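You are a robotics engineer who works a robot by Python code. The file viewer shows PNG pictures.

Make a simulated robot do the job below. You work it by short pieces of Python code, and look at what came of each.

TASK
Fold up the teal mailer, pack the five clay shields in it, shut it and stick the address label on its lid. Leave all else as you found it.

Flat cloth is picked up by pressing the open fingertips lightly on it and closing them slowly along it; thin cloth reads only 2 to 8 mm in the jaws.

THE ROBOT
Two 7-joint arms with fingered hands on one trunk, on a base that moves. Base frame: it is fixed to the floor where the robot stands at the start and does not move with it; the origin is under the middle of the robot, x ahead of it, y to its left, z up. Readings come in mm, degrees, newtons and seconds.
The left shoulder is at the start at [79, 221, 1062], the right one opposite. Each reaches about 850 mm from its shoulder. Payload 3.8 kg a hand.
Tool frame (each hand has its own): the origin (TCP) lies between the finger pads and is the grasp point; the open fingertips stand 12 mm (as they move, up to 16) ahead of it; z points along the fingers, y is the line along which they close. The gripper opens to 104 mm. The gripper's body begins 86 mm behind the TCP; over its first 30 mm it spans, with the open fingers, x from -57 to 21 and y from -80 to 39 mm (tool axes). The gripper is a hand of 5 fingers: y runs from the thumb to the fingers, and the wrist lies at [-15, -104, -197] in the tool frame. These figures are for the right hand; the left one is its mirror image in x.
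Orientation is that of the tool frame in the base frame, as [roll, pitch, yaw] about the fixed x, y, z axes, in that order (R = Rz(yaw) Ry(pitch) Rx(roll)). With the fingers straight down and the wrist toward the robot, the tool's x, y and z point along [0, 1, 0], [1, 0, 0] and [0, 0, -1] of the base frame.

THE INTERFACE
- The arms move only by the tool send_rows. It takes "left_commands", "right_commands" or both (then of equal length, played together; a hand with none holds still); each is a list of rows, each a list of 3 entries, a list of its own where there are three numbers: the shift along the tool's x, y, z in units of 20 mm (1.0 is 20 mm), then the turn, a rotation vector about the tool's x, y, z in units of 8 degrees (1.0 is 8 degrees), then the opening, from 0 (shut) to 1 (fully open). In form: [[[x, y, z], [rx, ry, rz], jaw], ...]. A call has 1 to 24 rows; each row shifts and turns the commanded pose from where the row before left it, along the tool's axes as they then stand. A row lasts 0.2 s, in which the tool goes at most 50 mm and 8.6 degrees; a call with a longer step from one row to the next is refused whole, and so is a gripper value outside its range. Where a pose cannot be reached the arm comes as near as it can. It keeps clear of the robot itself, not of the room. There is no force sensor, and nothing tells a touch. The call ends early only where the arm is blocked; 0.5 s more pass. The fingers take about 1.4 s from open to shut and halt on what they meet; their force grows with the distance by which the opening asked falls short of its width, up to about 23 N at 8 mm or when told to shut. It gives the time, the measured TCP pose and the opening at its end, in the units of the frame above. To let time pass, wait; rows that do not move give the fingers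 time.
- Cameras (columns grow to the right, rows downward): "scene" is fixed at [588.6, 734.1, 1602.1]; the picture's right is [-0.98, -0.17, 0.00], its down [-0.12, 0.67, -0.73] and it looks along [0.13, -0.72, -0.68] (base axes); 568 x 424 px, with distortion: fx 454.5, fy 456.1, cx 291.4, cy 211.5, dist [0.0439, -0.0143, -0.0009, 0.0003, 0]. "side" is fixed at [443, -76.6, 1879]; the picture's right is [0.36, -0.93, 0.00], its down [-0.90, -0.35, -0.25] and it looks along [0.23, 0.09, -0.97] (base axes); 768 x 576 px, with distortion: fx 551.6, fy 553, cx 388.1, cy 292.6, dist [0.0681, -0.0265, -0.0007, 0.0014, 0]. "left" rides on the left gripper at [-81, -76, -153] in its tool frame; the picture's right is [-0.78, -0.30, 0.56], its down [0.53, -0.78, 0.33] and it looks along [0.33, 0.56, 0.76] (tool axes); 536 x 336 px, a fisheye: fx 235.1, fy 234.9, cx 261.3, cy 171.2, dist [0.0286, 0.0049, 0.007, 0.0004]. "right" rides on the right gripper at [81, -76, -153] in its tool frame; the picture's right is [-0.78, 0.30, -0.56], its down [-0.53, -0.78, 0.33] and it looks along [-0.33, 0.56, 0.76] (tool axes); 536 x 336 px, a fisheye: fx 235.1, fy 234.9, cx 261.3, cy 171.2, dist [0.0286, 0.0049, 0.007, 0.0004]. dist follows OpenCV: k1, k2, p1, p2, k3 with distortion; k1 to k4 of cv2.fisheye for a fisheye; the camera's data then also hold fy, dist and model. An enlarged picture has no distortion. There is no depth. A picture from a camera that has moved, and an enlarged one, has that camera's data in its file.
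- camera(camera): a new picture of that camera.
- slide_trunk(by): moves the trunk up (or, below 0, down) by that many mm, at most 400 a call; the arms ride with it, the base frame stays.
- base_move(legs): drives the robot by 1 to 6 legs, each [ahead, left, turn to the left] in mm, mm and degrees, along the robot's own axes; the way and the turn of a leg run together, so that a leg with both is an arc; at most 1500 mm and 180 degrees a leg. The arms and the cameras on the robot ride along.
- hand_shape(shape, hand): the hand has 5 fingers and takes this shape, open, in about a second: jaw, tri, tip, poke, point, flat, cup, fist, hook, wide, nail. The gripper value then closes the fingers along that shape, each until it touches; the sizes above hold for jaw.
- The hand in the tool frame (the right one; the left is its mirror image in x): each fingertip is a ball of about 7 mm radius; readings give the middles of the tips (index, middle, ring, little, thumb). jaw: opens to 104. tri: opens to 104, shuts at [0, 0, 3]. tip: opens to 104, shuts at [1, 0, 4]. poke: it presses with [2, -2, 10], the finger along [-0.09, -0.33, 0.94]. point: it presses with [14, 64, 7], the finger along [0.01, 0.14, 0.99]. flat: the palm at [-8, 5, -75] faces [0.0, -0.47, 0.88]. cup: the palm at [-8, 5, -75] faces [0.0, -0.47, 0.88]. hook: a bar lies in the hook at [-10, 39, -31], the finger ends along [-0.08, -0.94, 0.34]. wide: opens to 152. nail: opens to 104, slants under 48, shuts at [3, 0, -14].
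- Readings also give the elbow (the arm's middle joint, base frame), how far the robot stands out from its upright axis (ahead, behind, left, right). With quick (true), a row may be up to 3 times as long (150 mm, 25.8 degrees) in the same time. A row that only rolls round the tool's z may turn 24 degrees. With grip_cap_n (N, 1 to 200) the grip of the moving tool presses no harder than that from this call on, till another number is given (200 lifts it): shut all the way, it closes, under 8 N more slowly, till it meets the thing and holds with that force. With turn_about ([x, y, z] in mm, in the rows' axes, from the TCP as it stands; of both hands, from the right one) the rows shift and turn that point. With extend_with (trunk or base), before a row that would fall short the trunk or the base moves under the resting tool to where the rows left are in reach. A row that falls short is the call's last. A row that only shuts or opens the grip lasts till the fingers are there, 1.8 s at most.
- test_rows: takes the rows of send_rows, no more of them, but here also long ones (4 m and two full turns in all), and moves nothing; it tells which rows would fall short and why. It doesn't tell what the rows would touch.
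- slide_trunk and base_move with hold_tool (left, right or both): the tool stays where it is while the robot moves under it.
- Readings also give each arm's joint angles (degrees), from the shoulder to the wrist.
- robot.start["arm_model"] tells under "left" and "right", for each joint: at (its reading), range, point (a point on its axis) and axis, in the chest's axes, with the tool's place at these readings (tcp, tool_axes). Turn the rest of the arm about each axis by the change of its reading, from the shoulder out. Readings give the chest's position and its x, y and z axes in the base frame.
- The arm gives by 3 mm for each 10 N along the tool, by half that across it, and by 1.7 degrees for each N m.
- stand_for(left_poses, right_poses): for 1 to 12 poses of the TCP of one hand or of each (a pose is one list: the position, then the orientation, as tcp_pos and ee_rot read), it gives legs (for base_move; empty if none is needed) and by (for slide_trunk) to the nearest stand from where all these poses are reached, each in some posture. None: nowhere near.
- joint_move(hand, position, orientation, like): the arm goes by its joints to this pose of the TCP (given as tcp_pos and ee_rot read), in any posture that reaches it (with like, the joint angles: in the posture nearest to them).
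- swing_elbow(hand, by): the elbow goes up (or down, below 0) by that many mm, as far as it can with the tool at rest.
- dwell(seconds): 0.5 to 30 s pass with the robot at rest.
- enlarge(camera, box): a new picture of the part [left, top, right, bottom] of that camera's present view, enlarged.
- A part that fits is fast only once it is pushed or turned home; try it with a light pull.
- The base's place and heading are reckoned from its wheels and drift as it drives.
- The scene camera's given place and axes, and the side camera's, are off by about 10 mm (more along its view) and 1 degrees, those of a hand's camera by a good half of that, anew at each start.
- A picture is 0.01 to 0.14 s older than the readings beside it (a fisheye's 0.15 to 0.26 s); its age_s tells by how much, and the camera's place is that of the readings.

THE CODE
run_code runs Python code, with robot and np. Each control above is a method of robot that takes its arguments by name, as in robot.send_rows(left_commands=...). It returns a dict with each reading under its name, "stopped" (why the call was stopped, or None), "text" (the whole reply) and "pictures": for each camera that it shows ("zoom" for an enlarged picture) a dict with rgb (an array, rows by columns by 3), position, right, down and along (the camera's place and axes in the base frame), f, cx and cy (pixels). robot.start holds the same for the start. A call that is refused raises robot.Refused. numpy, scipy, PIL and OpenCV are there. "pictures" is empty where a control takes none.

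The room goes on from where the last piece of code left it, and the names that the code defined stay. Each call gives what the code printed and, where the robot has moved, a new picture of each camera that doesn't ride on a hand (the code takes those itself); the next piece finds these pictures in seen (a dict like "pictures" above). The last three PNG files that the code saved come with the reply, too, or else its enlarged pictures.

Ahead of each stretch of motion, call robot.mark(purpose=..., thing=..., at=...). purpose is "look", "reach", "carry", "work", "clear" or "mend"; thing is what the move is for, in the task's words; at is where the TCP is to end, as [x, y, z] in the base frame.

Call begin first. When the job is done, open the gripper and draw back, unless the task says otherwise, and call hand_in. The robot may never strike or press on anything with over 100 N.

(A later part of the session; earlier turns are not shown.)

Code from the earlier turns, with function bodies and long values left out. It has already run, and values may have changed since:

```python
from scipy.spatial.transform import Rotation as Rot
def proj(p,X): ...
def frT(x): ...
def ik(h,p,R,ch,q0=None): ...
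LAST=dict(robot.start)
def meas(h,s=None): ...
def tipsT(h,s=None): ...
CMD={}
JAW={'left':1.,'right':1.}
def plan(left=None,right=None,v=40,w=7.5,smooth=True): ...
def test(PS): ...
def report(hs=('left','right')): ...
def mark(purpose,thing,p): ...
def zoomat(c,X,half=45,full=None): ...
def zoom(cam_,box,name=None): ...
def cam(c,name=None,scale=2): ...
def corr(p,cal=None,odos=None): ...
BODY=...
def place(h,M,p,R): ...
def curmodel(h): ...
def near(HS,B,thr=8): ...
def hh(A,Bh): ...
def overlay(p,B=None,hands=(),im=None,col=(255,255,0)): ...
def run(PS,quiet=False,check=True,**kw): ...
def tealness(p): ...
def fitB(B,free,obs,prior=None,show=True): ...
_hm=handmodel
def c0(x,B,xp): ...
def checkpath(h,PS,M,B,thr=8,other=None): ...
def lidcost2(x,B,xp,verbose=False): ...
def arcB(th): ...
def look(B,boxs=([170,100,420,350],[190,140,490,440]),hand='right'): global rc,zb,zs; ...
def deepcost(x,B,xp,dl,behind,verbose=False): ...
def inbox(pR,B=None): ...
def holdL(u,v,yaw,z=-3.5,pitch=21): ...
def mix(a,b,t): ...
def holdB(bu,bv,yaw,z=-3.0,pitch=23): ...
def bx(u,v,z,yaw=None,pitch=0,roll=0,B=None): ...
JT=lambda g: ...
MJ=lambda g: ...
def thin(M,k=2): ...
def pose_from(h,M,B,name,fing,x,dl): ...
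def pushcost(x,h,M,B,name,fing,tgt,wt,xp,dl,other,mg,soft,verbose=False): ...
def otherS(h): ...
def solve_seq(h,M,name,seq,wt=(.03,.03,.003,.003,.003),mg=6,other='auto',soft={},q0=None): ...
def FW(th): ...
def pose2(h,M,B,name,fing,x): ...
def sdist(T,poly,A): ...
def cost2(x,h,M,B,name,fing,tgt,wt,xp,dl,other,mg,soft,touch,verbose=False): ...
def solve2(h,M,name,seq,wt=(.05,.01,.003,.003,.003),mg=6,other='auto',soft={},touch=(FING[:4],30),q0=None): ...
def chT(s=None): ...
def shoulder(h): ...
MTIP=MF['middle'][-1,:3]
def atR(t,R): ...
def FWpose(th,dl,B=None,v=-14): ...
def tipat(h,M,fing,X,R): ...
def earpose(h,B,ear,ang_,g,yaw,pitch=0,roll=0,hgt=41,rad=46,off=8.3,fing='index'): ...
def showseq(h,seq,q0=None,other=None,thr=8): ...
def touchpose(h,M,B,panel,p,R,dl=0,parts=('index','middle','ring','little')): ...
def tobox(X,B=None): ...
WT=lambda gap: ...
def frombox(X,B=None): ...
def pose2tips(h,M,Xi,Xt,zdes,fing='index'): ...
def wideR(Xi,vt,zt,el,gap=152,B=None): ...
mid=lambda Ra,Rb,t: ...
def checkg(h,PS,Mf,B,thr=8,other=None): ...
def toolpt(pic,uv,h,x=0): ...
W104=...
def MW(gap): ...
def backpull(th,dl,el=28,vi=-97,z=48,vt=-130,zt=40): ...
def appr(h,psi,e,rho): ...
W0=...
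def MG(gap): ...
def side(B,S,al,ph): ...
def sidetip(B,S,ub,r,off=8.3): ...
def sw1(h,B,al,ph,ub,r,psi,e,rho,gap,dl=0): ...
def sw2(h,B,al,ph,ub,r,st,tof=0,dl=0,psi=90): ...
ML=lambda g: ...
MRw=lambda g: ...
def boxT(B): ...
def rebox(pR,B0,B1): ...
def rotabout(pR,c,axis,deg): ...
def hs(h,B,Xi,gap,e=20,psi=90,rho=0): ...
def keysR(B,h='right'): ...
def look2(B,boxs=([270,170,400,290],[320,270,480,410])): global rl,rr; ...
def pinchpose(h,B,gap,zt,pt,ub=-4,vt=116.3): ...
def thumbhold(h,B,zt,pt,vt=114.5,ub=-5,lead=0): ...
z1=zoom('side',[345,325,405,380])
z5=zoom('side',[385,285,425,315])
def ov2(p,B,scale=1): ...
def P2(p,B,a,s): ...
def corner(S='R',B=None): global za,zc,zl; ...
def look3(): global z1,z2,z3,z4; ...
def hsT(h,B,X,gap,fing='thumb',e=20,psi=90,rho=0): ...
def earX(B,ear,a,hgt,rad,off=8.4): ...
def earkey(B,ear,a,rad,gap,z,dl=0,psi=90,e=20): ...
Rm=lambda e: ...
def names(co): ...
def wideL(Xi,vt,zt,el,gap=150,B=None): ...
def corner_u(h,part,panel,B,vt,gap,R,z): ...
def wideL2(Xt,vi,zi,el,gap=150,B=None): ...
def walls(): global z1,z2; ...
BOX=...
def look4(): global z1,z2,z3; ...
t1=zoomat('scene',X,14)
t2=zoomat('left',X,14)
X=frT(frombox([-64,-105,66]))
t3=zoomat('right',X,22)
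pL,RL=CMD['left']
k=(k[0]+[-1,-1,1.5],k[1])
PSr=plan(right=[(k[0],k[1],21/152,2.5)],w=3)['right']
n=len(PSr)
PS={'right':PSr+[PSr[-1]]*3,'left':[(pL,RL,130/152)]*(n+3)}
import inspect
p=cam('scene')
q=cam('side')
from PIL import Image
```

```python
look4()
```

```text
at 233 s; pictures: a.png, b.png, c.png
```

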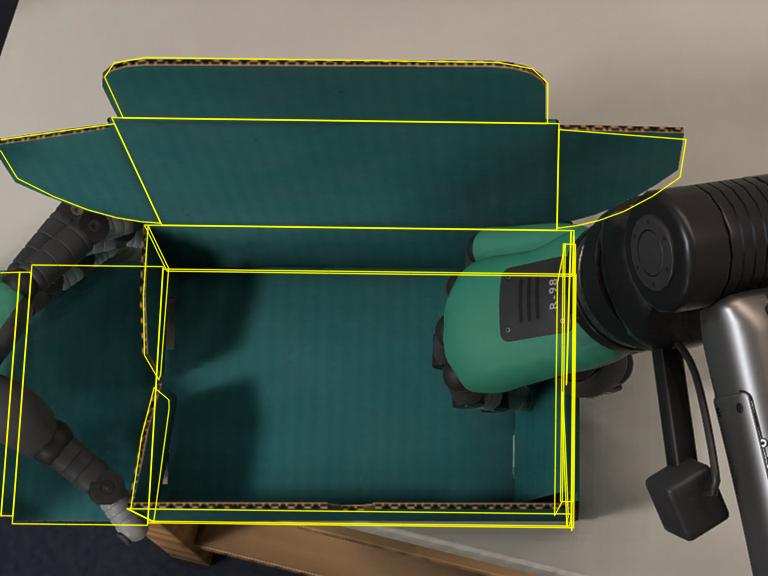

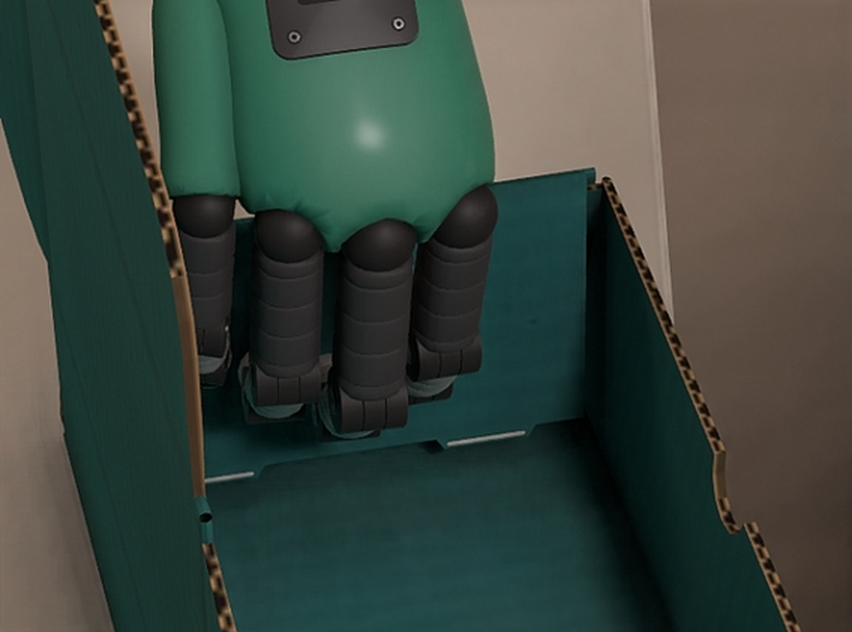

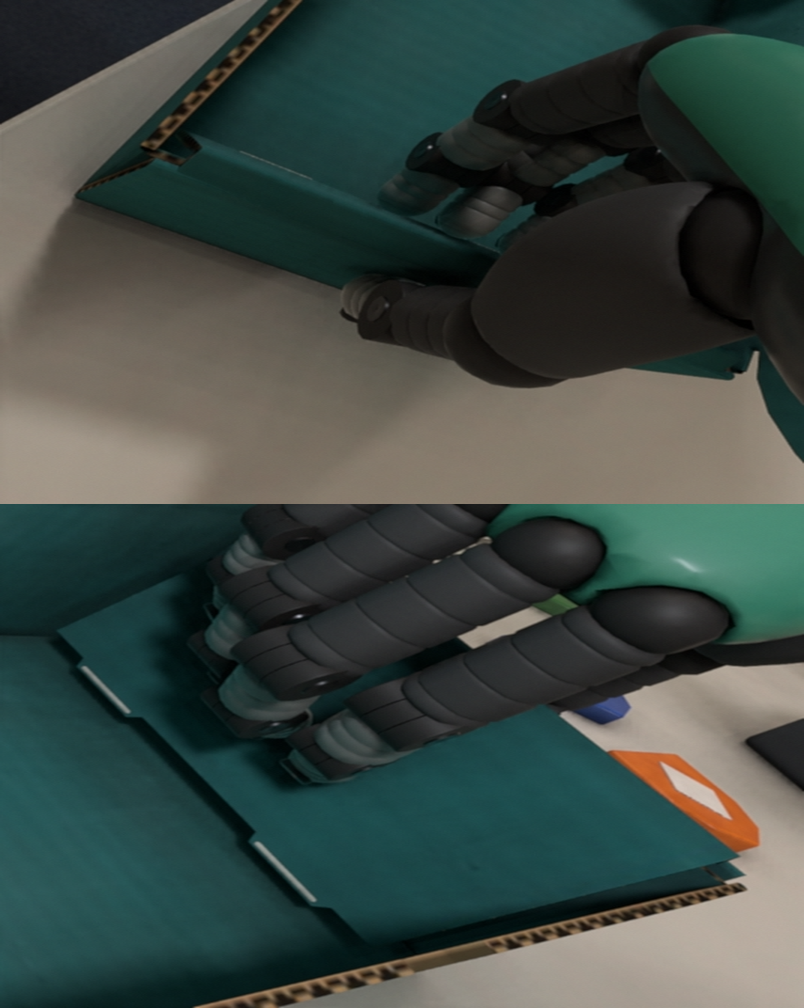

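```python
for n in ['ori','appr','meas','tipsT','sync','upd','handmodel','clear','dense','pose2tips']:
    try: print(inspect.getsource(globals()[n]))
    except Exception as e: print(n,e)
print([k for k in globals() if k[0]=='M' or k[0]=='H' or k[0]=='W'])
za=zoom('side',[340,320,420,380]); zl=zoom('side',[255,320,335,380]); zc=zoom('scene',[290,250,390,325])
Image.fromarray(za['rgb']).save('a.png');Image.fromarray(zl['rgb']).save('b.png');Image.fromarray(zc['rgb']).resize((1136,848),Image.LANCZOS).save('c.png')
```

```text
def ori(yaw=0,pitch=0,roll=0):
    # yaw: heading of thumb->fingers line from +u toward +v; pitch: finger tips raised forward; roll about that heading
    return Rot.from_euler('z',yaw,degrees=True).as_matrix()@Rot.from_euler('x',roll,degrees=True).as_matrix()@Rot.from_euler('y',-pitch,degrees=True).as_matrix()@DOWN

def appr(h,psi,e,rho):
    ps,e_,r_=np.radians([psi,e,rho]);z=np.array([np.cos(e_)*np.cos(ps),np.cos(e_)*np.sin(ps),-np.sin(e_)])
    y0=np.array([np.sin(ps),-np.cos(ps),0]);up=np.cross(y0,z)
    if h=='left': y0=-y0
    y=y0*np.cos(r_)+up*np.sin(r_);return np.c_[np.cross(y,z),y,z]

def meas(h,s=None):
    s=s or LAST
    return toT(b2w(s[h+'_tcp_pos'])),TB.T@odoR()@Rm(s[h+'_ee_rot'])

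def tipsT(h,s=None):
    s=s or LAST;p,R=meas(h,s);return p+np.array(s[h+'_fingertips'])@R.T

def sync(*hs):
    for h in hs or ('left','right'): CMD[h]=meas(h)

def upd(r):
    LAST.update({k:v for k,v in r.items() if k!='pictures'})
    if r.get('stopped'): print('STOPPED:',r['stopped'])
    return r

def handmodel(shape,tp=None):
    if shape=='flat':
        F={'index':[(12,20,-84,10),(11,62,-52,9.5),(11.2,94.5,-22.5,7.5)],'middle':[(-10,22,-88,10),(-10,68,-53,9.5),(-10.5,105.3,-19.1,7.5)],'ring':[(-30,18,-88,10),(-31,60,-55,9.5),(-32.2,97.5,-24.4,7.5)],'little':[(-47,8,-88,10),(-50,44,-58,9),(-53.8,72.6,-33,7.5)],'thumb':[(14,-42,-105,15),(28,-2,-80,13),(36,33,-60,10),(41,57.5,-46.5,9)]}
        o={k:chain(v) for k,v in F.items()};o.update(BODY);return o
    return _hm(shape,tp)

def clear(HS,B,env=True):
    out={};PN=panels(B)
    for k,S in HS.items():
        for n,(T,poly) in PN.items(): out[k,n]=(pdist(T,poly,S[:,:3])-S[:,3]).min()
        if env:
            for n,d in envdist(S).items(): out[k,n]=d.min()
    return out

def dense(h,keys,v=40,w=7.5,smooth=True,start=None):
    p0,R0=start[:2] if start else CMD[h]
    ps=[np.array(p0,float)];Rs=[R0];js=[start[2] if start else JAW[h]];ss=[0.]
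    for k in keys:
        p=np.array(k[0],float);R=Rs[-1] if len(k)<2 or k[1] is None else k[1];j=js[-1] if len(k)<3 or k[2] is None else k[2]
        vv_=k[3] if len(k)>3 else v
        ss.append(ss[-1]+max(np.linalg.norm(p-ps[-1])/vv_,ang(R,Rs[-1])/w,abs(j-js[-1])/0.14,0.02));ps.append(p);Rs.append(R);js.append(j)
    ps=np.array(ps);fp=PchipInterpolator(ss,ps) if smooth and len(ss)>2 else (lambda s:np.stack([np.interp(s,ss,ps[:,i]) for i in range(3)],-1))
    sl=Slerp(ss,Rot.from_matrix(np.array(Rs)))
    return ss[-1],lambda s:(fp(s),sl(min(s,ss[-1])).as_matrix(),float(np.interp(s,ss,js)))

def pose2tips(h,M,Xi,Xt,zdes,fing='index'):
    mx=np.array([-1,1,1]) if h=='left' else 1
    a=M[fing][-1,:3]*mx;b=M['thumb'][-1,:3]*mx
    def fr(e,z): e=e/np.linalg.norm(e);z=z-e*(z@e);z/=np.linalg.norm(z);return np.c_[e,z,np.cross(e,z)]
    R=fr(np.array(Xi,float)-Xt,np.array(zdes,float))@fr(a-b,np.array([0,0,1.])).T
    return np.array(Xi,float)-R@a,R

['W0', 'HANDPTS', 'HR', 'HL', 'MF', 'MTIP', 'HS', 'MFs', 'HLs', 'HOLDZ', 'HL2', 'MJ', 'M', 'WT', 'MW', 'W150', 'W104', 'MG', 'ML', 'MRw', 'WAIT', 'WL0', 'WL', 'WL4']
at 233 s; pictures: a.png, b.png, c.png
```

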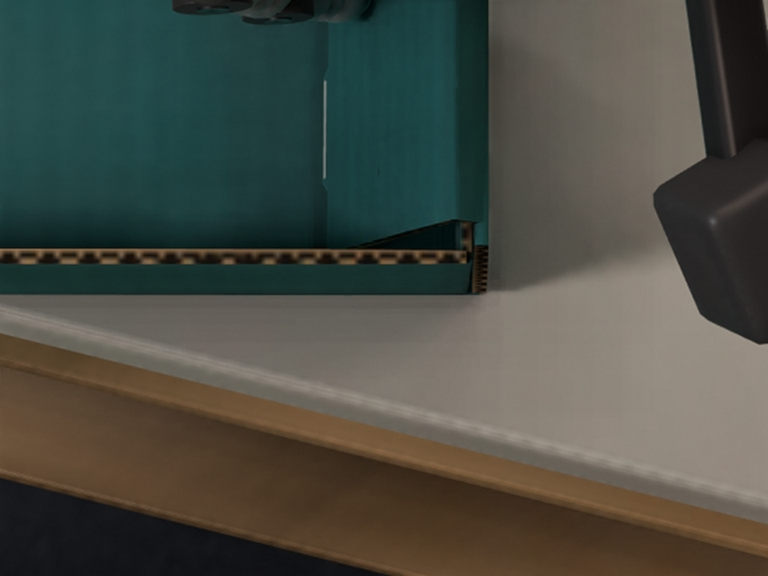

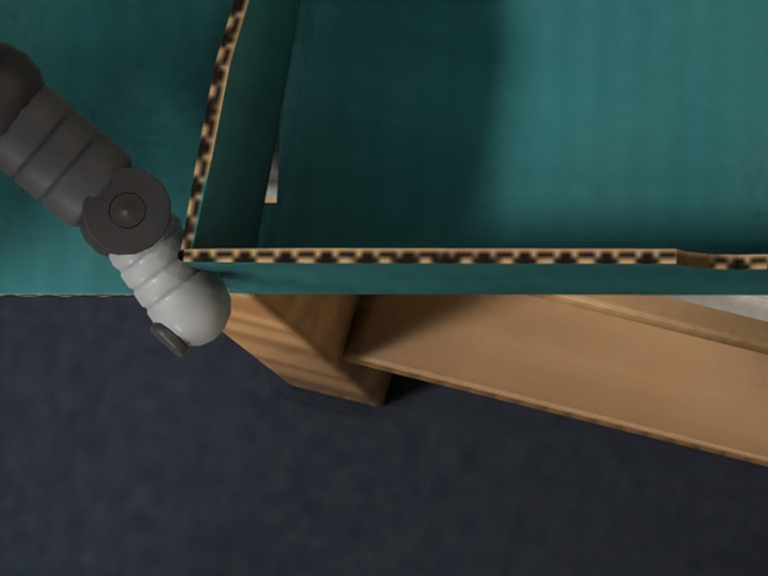

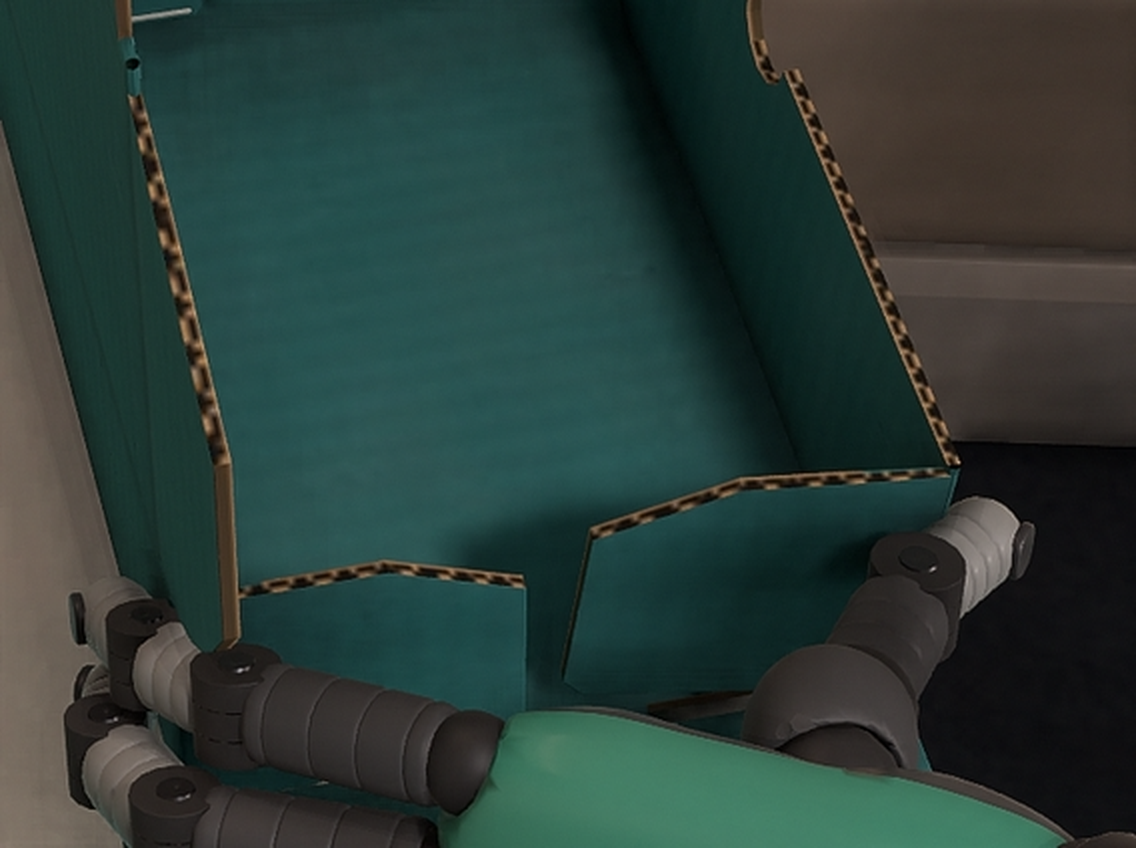

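```python
obs=[(za,'front',-133.2,-106,468,257),(zl,'front',-133.2,106,186,256),(za,'front',-66.7,-106,470,294,-1),(za,'outR',-68,-108,483,293),
     (z1,'tuck',263.5,92.5,118,121),(z1,'lid',263.5,-97.5,557,123),(z1,'tuck',324.5,72,140,62),(z1,'tuck',324.5,-72,497,66),(z1,'back',133.5,106,143,226)]
Bn=fitB(BOX,['u','v','yaw','front','back','lid'],obs,prior={'lid':2})
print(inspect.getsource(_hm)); print(MTIP.keys()); print({k:np.round(v[[0,len(v)//2,-1]]).tolist() for k,v in MTIP.items()})
print(W0,W104)
print(tobox(tipsT('left'),Bn).round(1),tobox(tipsT('right'),Bn).round(1))
z5=zoom('side',[250,255,330,315]);Image.fromarray(overlay(z5,Bn)).save('a.png')
z6=zoomat('left',frT(frombox([-35,-98,5],Bn)),22);Image.fromarray(z6['rgb']).resize((804,804),Image.LANCZOS).save('b.png')
z7=zoomat('right',frT(frombox([-60,-105,66],Bn)),20);Image.fromarray(z7['rgb']).resize((804,804),Image.LANCZOS).save('c.png')
```

```text
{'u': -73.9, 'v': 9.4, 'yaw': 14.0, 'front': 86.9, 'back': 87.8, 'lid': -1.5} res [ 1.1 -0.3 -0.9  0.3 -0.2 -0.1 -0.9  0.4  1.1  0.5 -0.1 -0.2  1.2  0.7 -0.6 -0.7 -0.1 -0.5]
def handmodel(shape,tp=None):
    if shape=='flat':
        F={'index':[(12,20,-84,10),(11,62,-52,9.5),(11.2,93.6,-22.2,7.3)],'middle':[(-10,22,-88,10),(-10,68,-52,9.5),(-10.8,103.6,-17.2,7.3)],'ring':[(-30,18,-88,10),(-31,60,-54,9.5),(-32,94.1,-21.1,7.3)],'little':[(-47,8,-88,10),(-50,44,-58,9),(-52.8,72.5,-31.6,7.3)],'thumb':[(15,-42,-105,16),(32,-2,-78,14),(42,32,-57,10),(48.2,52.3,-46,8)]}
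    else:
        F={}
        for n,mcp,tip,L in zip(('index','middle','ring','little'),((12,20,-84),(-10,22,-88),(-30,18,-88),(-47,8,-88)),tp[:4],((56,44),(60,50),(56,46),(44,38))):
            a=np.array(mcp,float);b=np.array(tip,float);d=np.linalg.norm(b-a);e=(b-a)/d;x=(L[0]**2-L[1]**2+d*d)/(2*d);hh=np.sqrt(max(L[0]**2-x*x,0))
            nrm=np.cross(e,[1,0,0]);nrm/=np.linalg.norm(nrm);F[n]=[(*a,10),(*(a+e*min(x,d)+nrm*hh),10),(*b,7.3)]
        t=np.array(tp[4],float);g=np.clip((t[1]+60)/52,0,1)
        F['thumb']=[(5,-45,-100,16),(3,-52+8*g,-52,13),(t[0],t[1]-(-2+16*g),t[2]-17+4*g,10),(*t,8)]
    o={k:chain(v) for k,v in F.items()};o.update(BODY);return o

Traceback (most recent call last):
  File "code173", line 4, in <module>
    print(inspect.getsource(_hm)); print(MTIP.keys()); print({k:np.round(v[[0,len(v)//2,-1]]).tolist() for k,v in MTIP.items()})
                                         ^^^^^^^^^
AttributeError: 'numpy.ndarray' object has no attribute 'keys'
at 233 s; pictures: none, as the robot has not moved
```

```python
print(MTIP)
print(W0,W104)
print(tobox(tipsT('left'),Bn).round(1),tobox(tipsT('right'),Bn).round(1))
z5=zoom('side',[245,235,385,340]);Image.fromarray(overlay(z5,Bn)).save('a.png')
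z6=zoomat('left',frT(frombox([-35,-98,5],Bn)),22);Image.fromarray(z6['rgb']).resize((804,804),Image.LANCZOS).save('b.png')
z7=zoomat('right',frT(frombox([-60,-105,66],Bn)),20);Image.fromarray(z7['rgb']).resize((804,804),Image.LANCZOS).save('c.png')
```

```text
[-10.5 105.3 -19.1]
{'index': [(12, 26, -82, 10), (9, 33, -29, 9.5), (7, 20, -7, 8.5), (6, 7, 4, 7.3)], 'middle': [(-10, 28, -84, 10), (-11, 42, -28, 9.5), (-11, 23, -5, 8.5), (-11, 7, 4, 7.3)], 'ring': [(-30, 24, -85, 10), (-28, 36, -31, 9.5), (-28, 22, -9, 8.5), (-27, 8, 0, 7.3)], 'little': [(-47, 12, -88, 10), (-45, 24, -45, 9), (-43, 19, -26, 8), (-42, 10, -12, 7)], 'thumb': [(4, -22, -92, 15), (2, -36, -50, 12), (1, -27, -10, 9.5), (0, -8, 3, 7.5)]} {'index': [(12, 26, -82, 10), (9, 53, -41, 9.5), (7, 58, -14, 8.5), (6, 59, 3.5, 7.3)], 'middle': [(-10, 28, -84, 10), (-11, 63, -44, 9.5), (-11, 63, -16, 8.5), (-11, 59, 4, 7.3)], 'ring': [(-30, 24, -85, 10), (-28, 55, -43, 9.5), (-28, 59, -17, 8.5), (-28, 60, 0, 7.3)], 'little': [(-47, 12, -88, 10), (-45, 38, -54, 9), (-44, 49, -35, 8), (-43, 57, -19, 7)], 'thumb': [(4, -22, -92, 15), (2, -38, -55, 12), (1, -51, -19, 9.5), (0, -60, 2, 7.5)]}
[[ 78.3  94.1  54.2]
 [ 78.8 101.1  38.1]
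 [ 75.3 108.   23.8]
 [ 73.4 132.9  17.6]
 [-76.9 106.4  48.8]] [[ -12.5  -85.    36.4]
 [   4.2  -84.2   36.7]
 [  20.   -85.8   39.7]
 [  36.6  -82.7   52.1]
 [  -6.  -117.7   42.7]]
at 233 s; pictures: a.png, b.png, c.png
```

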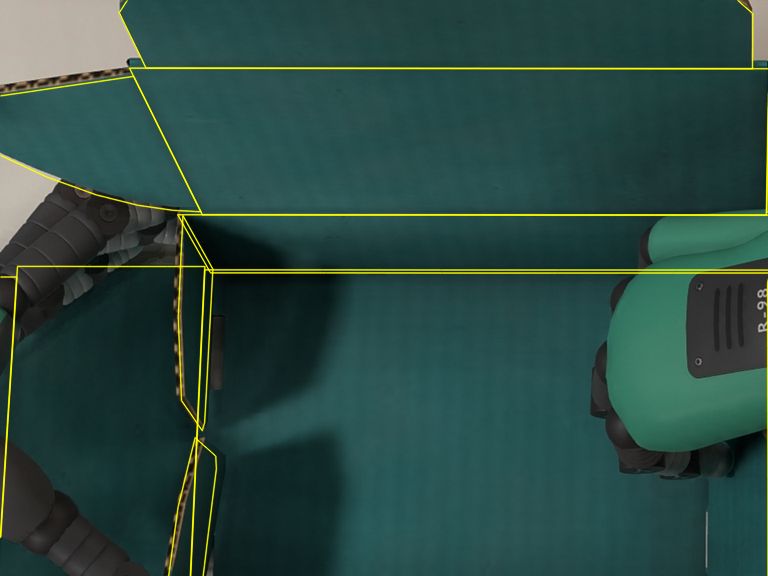

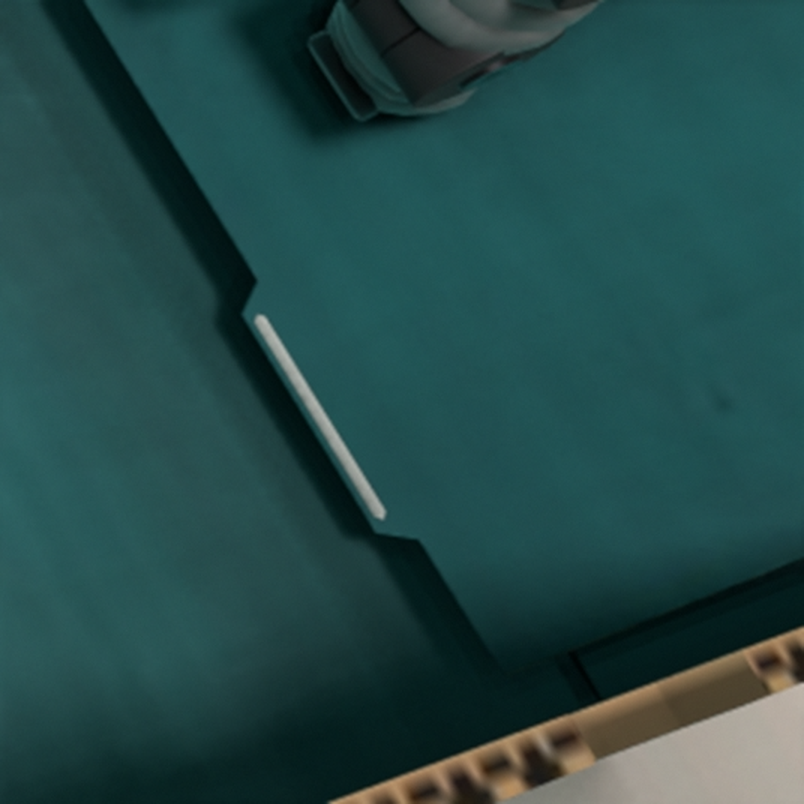

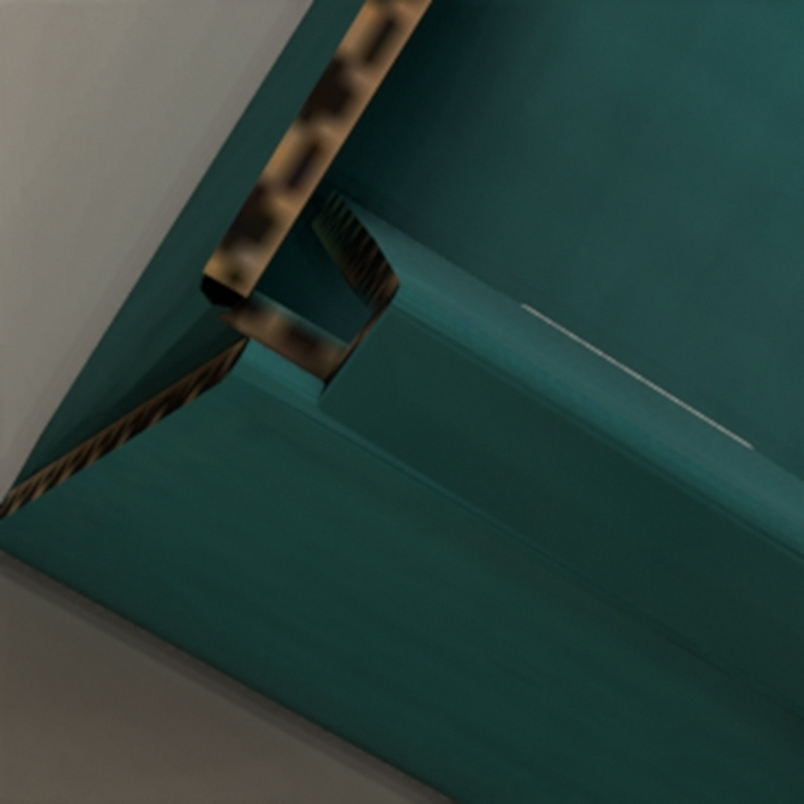

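```python
BOX=dict(Bn,lid=0,back=87.2,front=87.2)
k1=pinchpose('right',BOX,15,37,-8,-4,117.0);k2=pinchpose('right',BOX,9,31,-8,-4,116.6)
print(k1[0],k2[0],CMD['right'][0],JAW)
PS=plan(right=[(*k1,15/152,4),(*k2,7/152,3)])
checkg('right',PS,MRw,side(BOX,'R',90,175),6)
test(PS)
mark('work','right inner wall of the mailer',k2[0])
PS['right']+= [PS['right'][-1]]*2
run(PS,grip_cap_n=8)
def tabs(S='R'):
    global z6,z7,z8,z9
    s=-1 if S=='R' else 1;o='left' if S=='R' else 'right';m='right' if S=='R' else 'left'
    z6=zoomat(o,frT(frombox([0,s*100,8])),42);z7=zoomat(m,frT(frombox([-60,s*105,66])),20)
    z8=zoomat('scene',frT(frombox([0,s*100,20])),32);z9=zoomat('side',frT(frombox([-40,s*100,30])),28)
    f=lambda z:np.array(Image.fromarray(z['rgb']).resize((640,640) if z['rgb'].shape[0]==z['rgb'].shape[1] else (640,int(640*z['rgb'].shape[0]/z['rgb'].shape[1])),Image.LANCZOS))
    Image.fromarray(z6['rgb']).resize((900,900),Image.LANCZOS).save('a.png');Image.fromarray(z7['rgb']).resize((700,700),Image.LANCZOS).save('b.png')
    Image.fromarray(np.vstack([f(z8),f(z9)])).save('c.png')
tabs()
```

```text
[-53.3 -89.9  37.7] [-52.6 -92.3  32.1] [-57.5 -87.7  44.5] {'left': 0.8552631578947368, 'right': 0.13815789473684212}
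right 6 rows {'middle/inR': (-4.1, 5), 'index/inR': (-4.0, 5), 'ring/inR': (-2.2, 5), 'thumb/outR': (-0.9, 5), 'index/efR': (0.2, 5), 'middle/ebR': (2.2, 5), 'little/inR': (2.5, 5), 'ring/ebR': (4.0, 5), 'thumb/efR': (5.0, 5), 'middle/outR': (5.7, 5), 'index/outR': (5.7, 5)}
right 6 rows: every row is in reach
right fingertips at the last pose, as now bent (base frame): [[647.0, 5.0, 825.0], [663.0, 11.0, 826.0], [679.0, 15.0, 829.0], [693.0, 23.0, 842.0], [667.0, -26.0, 831.0]]
right tcp [-51.3 -91.1  33. ] err [1.3 1.3 0.9] rot err [ 0.  -0.1  0.2] gap 14.1 q [ 56.  19. -39.  63.  69. -92. -78.] elbow [-328. -273.  221.]
   tips [[-59.8, -82.3, 28.6], [-42.8, -76.7, 27.8], [-28.3, -71.5, 32.3], [-13.2, -67.4, 44.5], [-48.1, -104.2, 33.9]]
at 235 s; pictures: scene, side, a.png, b.png, c.png
```

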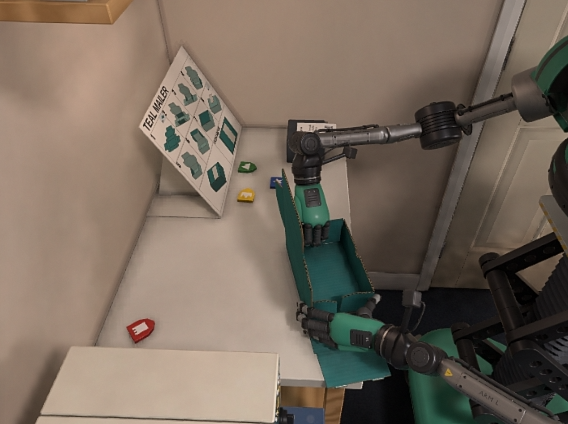

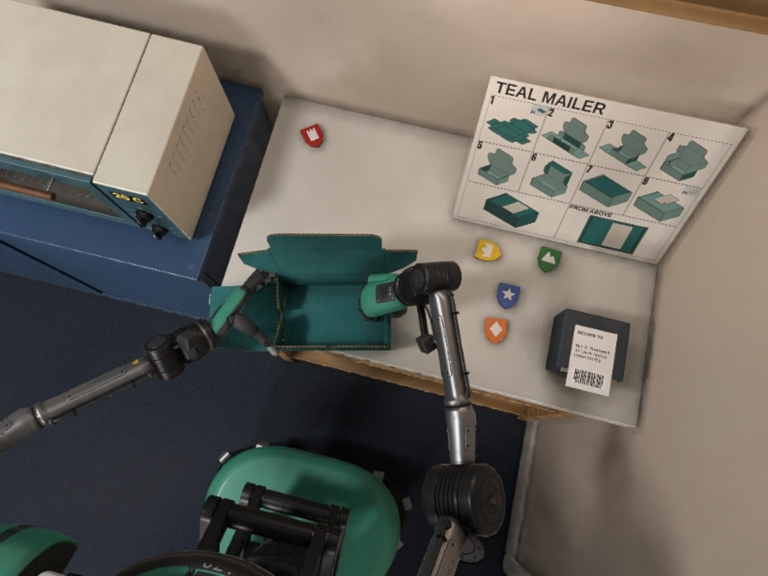

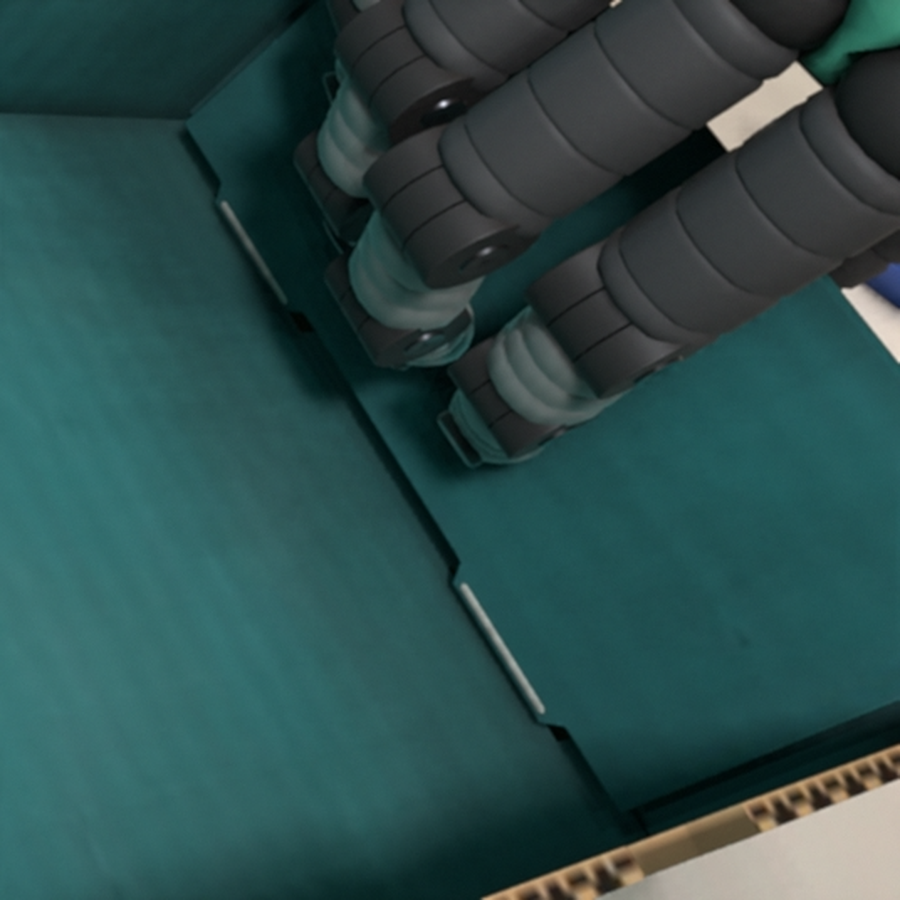

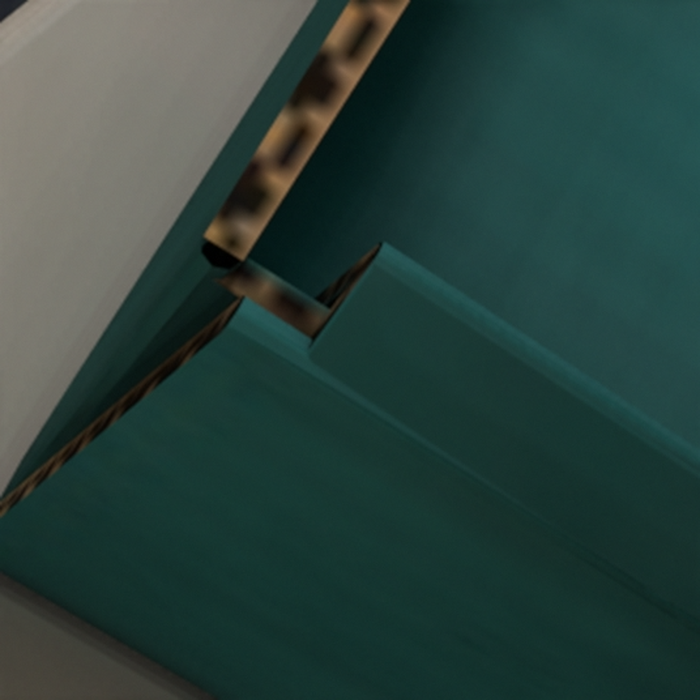

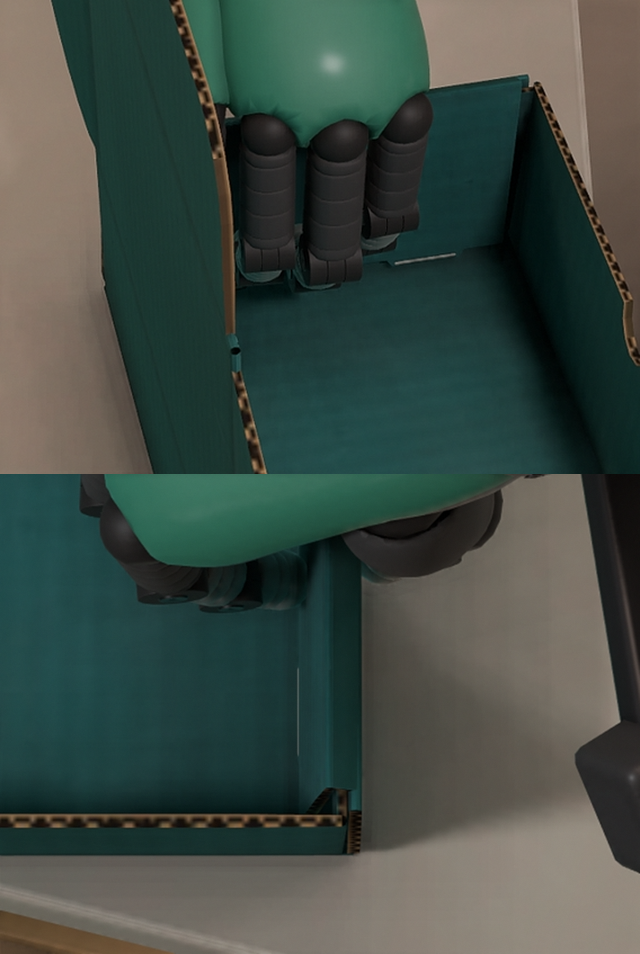

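```python
p,R=CMD['right']
PS={'right':[(p+[0,0,-0.7*i],R,2/152) for i in (1,2,3)]+[(p+[0,0,-2.1],R,2/152)]}
run(PS,grip_cap_n=14)
tabs()
```

```text
right tcp [-53.2 -92.5  31. ] err [-0.6 -0.2  1. ] rot err [-0.  -0.3  0.1] gap 12.4 q [ 55.  19. -39.  64.  69. -92. -78.] elbow [-328. -272.  219.]
   tips [[-60.8, -85.1, 27.9], [-45.7, -79.9, 27.5], [-30.2, -73.0, 30.4], [-14.9, -69.4, 41.8], [-49.1, -103.3, 31.4]]
at 236 s; pictures: scene, side, a.png, b.png, c.png
```

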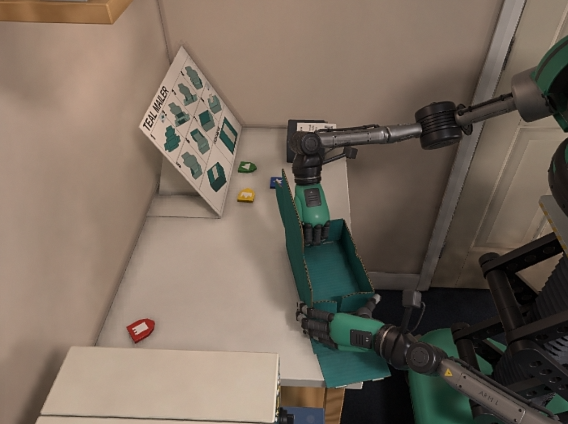

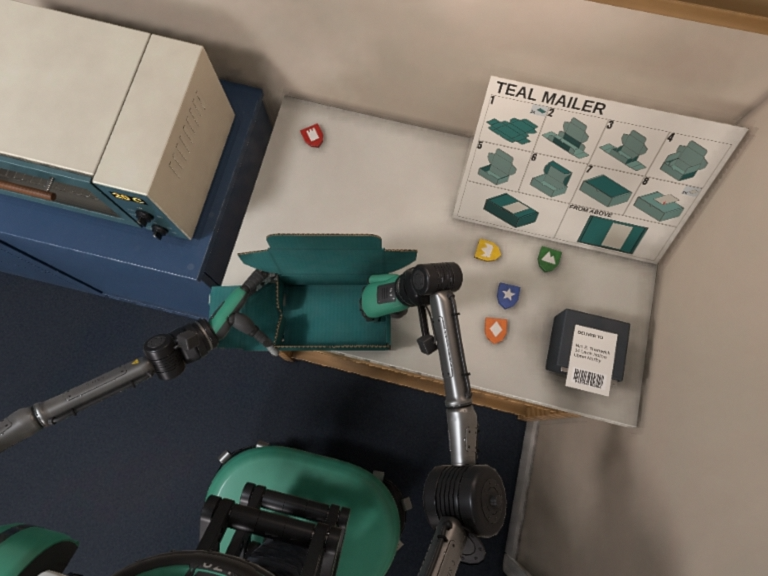

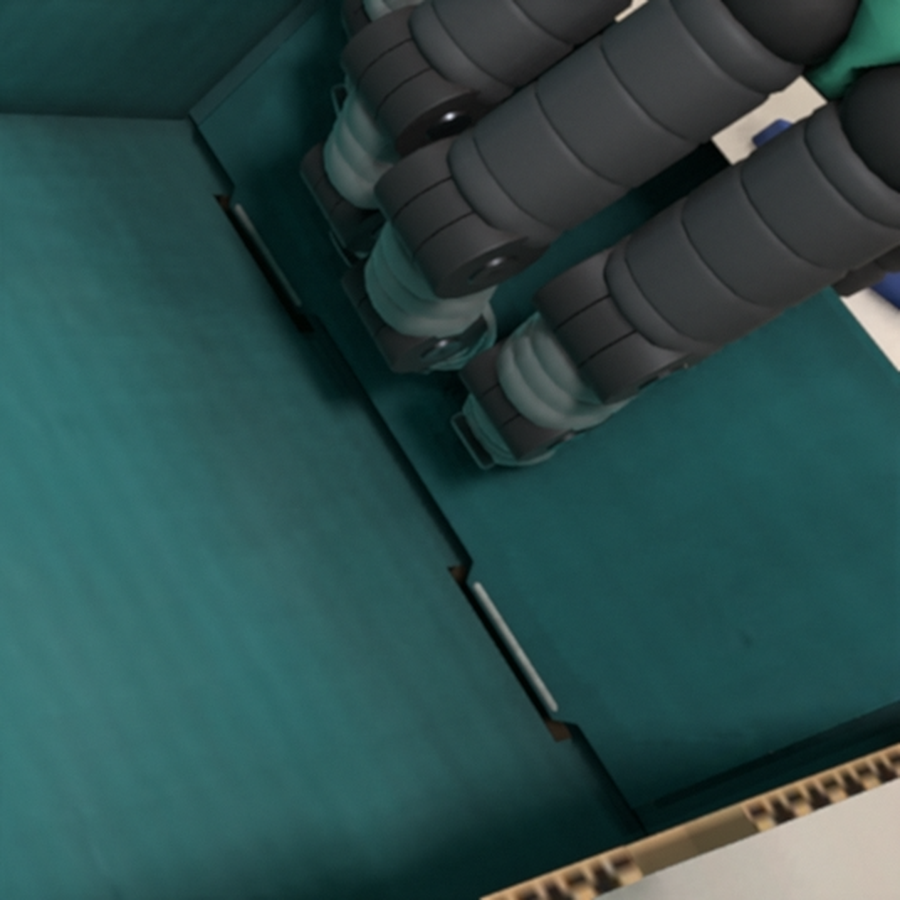

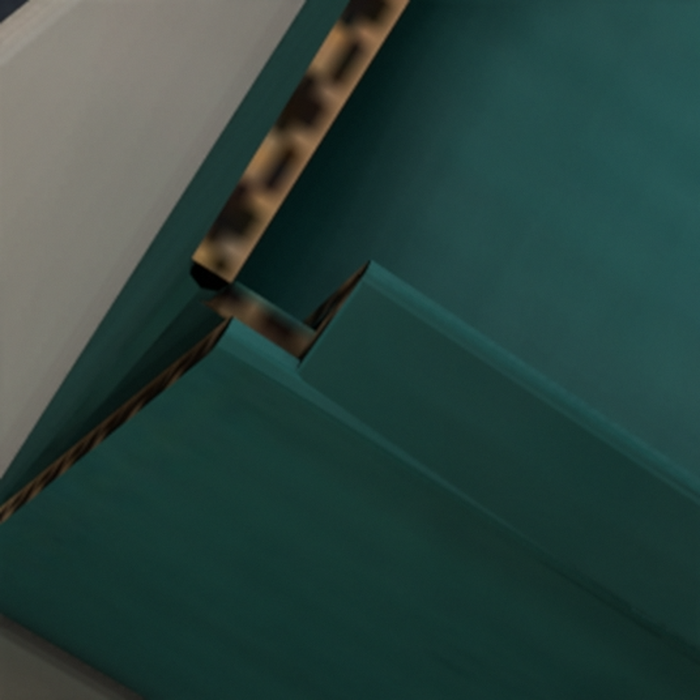

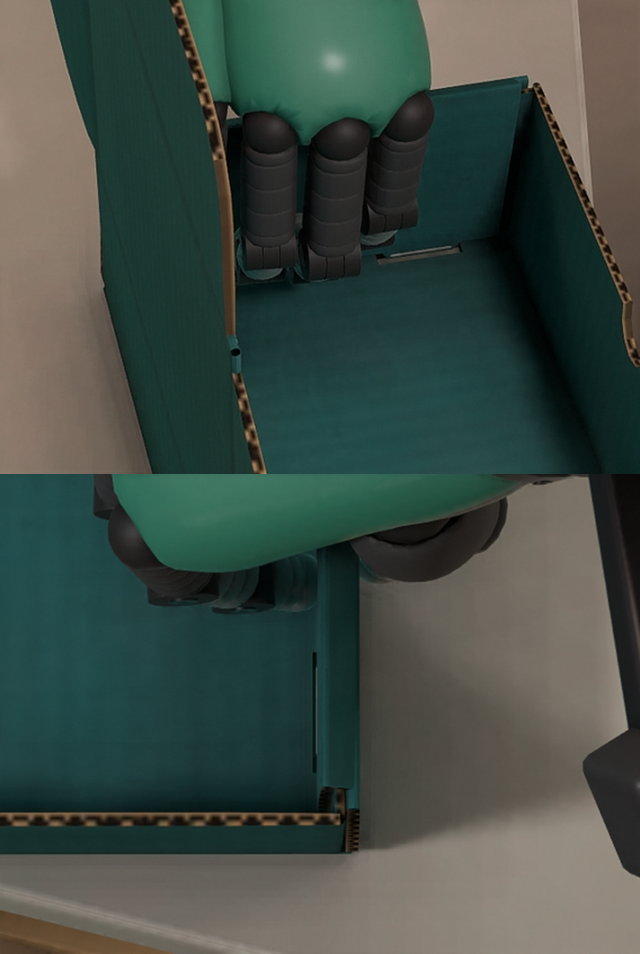

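```python
BR=dict(side(BOX,'R',90,180),spR=70,inR=110)
HRt=place('right',curmodel('right'),*meas('right'));HRt=place('right',MG(12),*meas('right'))
print(tobox(tipsT('right')).round(1)); print({k:np.round(v[[0,-1]]).tolist() for k,v in BODY.items()})
def hd(A,B_): return float(hh({k:v[::2] for k,v in A.items()},{k:v[::2] for k,v in B_.items()}))
res=[]
q0=LAST['left_joint angles']
for psi in (-10,-25,-40):
  for e in (40,52,64):
    for rho in (40,65,90):
      for gap in (60,):
        M=MG(gap);p,R=tipat('left',M,'index',frombox([-50,-104,79.5]),appr('left',BOX['yaw']+psi,e,rho))
        HS=place('left',M,p,R);n=near(HS,BR,5);n.pop('index/spR',0);n.pop('index/inR',0);n.pop('index/outR',0)
        qq,er,pts,m_=ik('left',p,R,chT(),[40,50,-50,90,30,-50,60])
        print(psi,e,rho,gap,np.round(qq),np.round(er,1),round(m_),'oth',round(hd(HS,HRt)),n)
```

```text
[[ -10.1  -94.8   27.9]
 [   5.8  -93.4   27.5]
 [  22.5  -90.5   30.4]
 [  38.2  -90.6   41.8]
 [  -3.2 -115.3   31.4]]
{'palm': [[8.0, 16.0, -90.0, 13.0], [-27.0, -65.0, -148.0, 26.0]], 'wrist': [[-15.0, -74.0, -157.0, 35.0], [-15.0, -115.0, -212.0, 48.0]], 'cam': [[20.0, -95.0, -180.0, 12.0], [88.0, -84.0, -163.0, 25.0]]}
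-10 40 40 60 [  47.  -22.  -88.   53.  -32. -109.  141.] [26.   2.2] 1 oth 30 {'ring/front': -6.2, 'middle/inR': 2.2, 'middle/spR': 2.5}
-10 40 65 60 [ 24. -16. -68.  69. -73. -87. 108.] [0. 0.] 7 oth 24 {'little/front': 1.1}
-10 40 90 60 [ 22.  -3. -69.  85. -72. -73.  85.] [0. 0.] 20 oth 15 {}
-10 52 40 60 [  51.  -22.  -84.   59.  -22. -111.  133.] [10.2  0.9] 1 oth 29 {'ring/front': -6.2, 'middle/inR': 2.6, 'middle/spR': 2.6, 'middle/front': 4.2}
-10 52 65 60 [ 26. -16. -66.  77. -61. -90.  97.] [0. 0.] 7 oth 22 {}
-10 52 90 60 [ 23.  -3. -66.  92. -56. -76.  74.] [0. 0.] 20 oth 13 {}
-10 64 40 60 [  57.  -22.  -82.   61.   -6. -113.  129.] [4.5 0.4] 1 oth 24 {'ring/front': -3.9, 'middle/inR': 3.0, 'middle/spR': 3.0, 'middle/front': 3.8}
-10 64 65 60 [ 30. -16. -64.  80. -47. -96.  88.] [0. 0.] 7 oth 17 {}
-10 64 90 60 [ 28.  -4. -64.  95. -40. -84.  66.] [0. 0.] 19 oth 9 {}
-25 40 40 60 [ 23. -15. -66.  75. -68. -85. 120.] [0. 0.] 8 oth 24 {'little/front': -5.7, 'ring/front': 1.5, 'middle/inR': 3.4, 'middle/spR': 3.6}
-25 40 65 60 [ 20.  -3. -67.  86. -71. -72. 103.] [0. 0.] 20 oth 16 {}
-25 40 90 60 [ 21.   9. -67.  96. -66. -57.  83.] [0. 0.] 32 oth 7 {}
-25 52 40 60 [ 26. -16. -64.  79. -55. -91. 108.] [0. 0.] 7 oth 22 {'little/front': -1.5, 'ring/front': 1.1, 'middle/inR': 4.2, 'middle/spR': 4.2}
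-25 52 65 60 [ 22.  -4. -65.  92. -55. -77.  88.] [0. 0.] 19 oth 15 {}
-25 52 90 60 [ 25.   8. -66. 102. -45. -63.  68.] [0. 0.] 31 oth 4 {}
-25 64 40 60 [ 32. -18. -63.  79. -42. -99. 100.] [0. 0.] 5 oth 18 {'ring/front': 0.4}
-25 64 65 60 [ 27.  -6. -63.  94. -40. -85.  78.] [0. 0.] 17 oth 10 {}
-25 64 90 60 [ 31.   7. -65. 104. -26. -73.  60.] [0. 0.] 30 oth 1 {}
-40 40 40 60 [ 18.  -3. -64.  91. -63. -70. 112.] [0. 0.] 20 oth 17 {'little/front': -1.8, 'middle/inR': 3.7, 'middle/spR': 3.9}
-40 40 65 60 [ 18.   8. -63.  97. -65. -54.  98.] [0. 0.] 31 oth 7 {'middle/inR': 4.9, 'middle/spR': 4.9}
-40 40 90 60 [ 20.  17. -61. 101. -60. -36.  81.] [0. 0.] 40 oth 0 {}
-40 52 40 60 [ 22.  -5. -63.  94. -49. -78.  98.] [0. 0.] 18 oth 14 {'little/front': 1.6, 'middle/inR': 4.9, 'middle/spR': 4.9}
-40 52 65 60 [ 22.   7. -64. 102. -44. -63.  81.] [0. 0.] 30 oth 5 {}
-40 52 90 60 [ 28.  19. -64. 107. -32. -47.  62.] [0. 0.] 37 oth -1 {}
-40 64 40 60 [ 28.  -8. -62.  93. -36. -89.  88.] [0. 0.] 15 oth 10 {}
-40 64 65 60 [ 29.   5. -64. 104. -27. -75.  71.] [0. 0.] 28 oth 4 {}
-40 64 90 60 [ 36.  18. -66. 109. -11. -60.  53.] [0. 0.] 35 oth -5 {}
at 236 s; pictures: none, as the robot has not moved
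```

```python
Q=Rot.from_euler('z',BOX['yaw'],degrees=True).as_matrix()
p0,R0=CMD['left'];gp=50;M=MG(gp);Rp=appr('left',BOX['yaw']-18,50,76)
pp,_=tipat('left',M,'index',frombox([-50,-103.5,83]),Rp)
keys=[(p0+Q@[1,10,0],R0,1.0,12),(p0+Q@[-2,27,3],R0,1.0,25),(p0+Q@[-42,36,22],mid(R0,Rp,.08),.85,35),(frombox([-85,70,108]),mid(R0,Rp,.42),.6,45),(frombox([-82,-40,108]),mid(R0,Rp,.82),gp/152,45),(pp+Q@[-4,4,20],Rp,gp/152,35),(pp,Rp,gp/152,14)]
PS=plan(left=keys)
checkg('left',PS,MRw,BR,10,HRt);test(PS)
showseq('left',[(p,R,MRw(j),BR) for p,R,j in PS['left'][::2]],other=HRt)
```

```text
left 14 rows {'thumb/front': (-2.8, 0), 'index/back': (-2.2, 0), 'thumb/efL': (-2.1, 0), 'index/ebL': (-1.6, 0), 'index/wingL': (1.3, 0), 'middle/back': (2.9, 0), 'index/spR': (3.2, 13), 'index/inR': (3.2, 13), 'middle/ebL': (3.4, 0), 'index/lid': (5.9, 0), 'index/outR': (5.9, 13), 'ring/back': (6.4, 0), 'ring/ebL': (7.1, 0), 'little/outL': (7.2, 0), 'little/table': (7.7, 0), 'index/efR': (9.1, 13), 'middle/spR': (9.4, 13), 'middle/inR': (9.4, 13), 'other': (12.7, 13)}
left 14 rows: every row is in reach
left fingertips at the last pose, as now bent (base frame): [[640.0, -14.0, 922.0], [638.0, 3.0, 918.0], [632.0, 17.0, 913.0], [612.0, 31.0, 925.0], [525.0, -51.0, 825.0]]
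[-96. 102.  43.] [ 20.  50. -46. 105.  33.  -8.  87.] e 0 d 426 oth 150 {'thumb/front': -2.8, 'index/back': -2.2, 'thumb/efL': -2.1, 'index/ebL': -1.6, 'index/wingL': 1.3, 'middle/back': 2.9, 'middle/ebL': 3.4, 'index/lid': 5.9, 'ring/back': 6.4, 'ring/ebL': 7.1, 'little/outL': 7.2, 'little/table': 7.7}
[-130.  123.   57.] [  4.  51. -30. 115.  36. -13.  77.] e 0 d 386 oth 167 {}
[-164.  100.   91.] [-10.  36. -19. 131.  14. -34.  73.] e 0 d 313 oth 153 {}
[-173.   47.  108.] [ -5.  24. -33. 135. -16. -51.  75.] e 0 d 295 oth 112 {}
[-156.  -12.  108.] [  6.  13. -49. 125. -38. -64.  76.] e 0 d 342 oth 57 {}
[-137.  -77.  101.] [ 18.   1. -61. 106. -53. -74.  77.] e 0 d 422 oth 19 {}
[-125. -103.   71.] [ 22.  -4. -65.  92. -59. -76.  82.] e 0 d 473 oth 13 {}
at 236 s; pictures: scene, side
```

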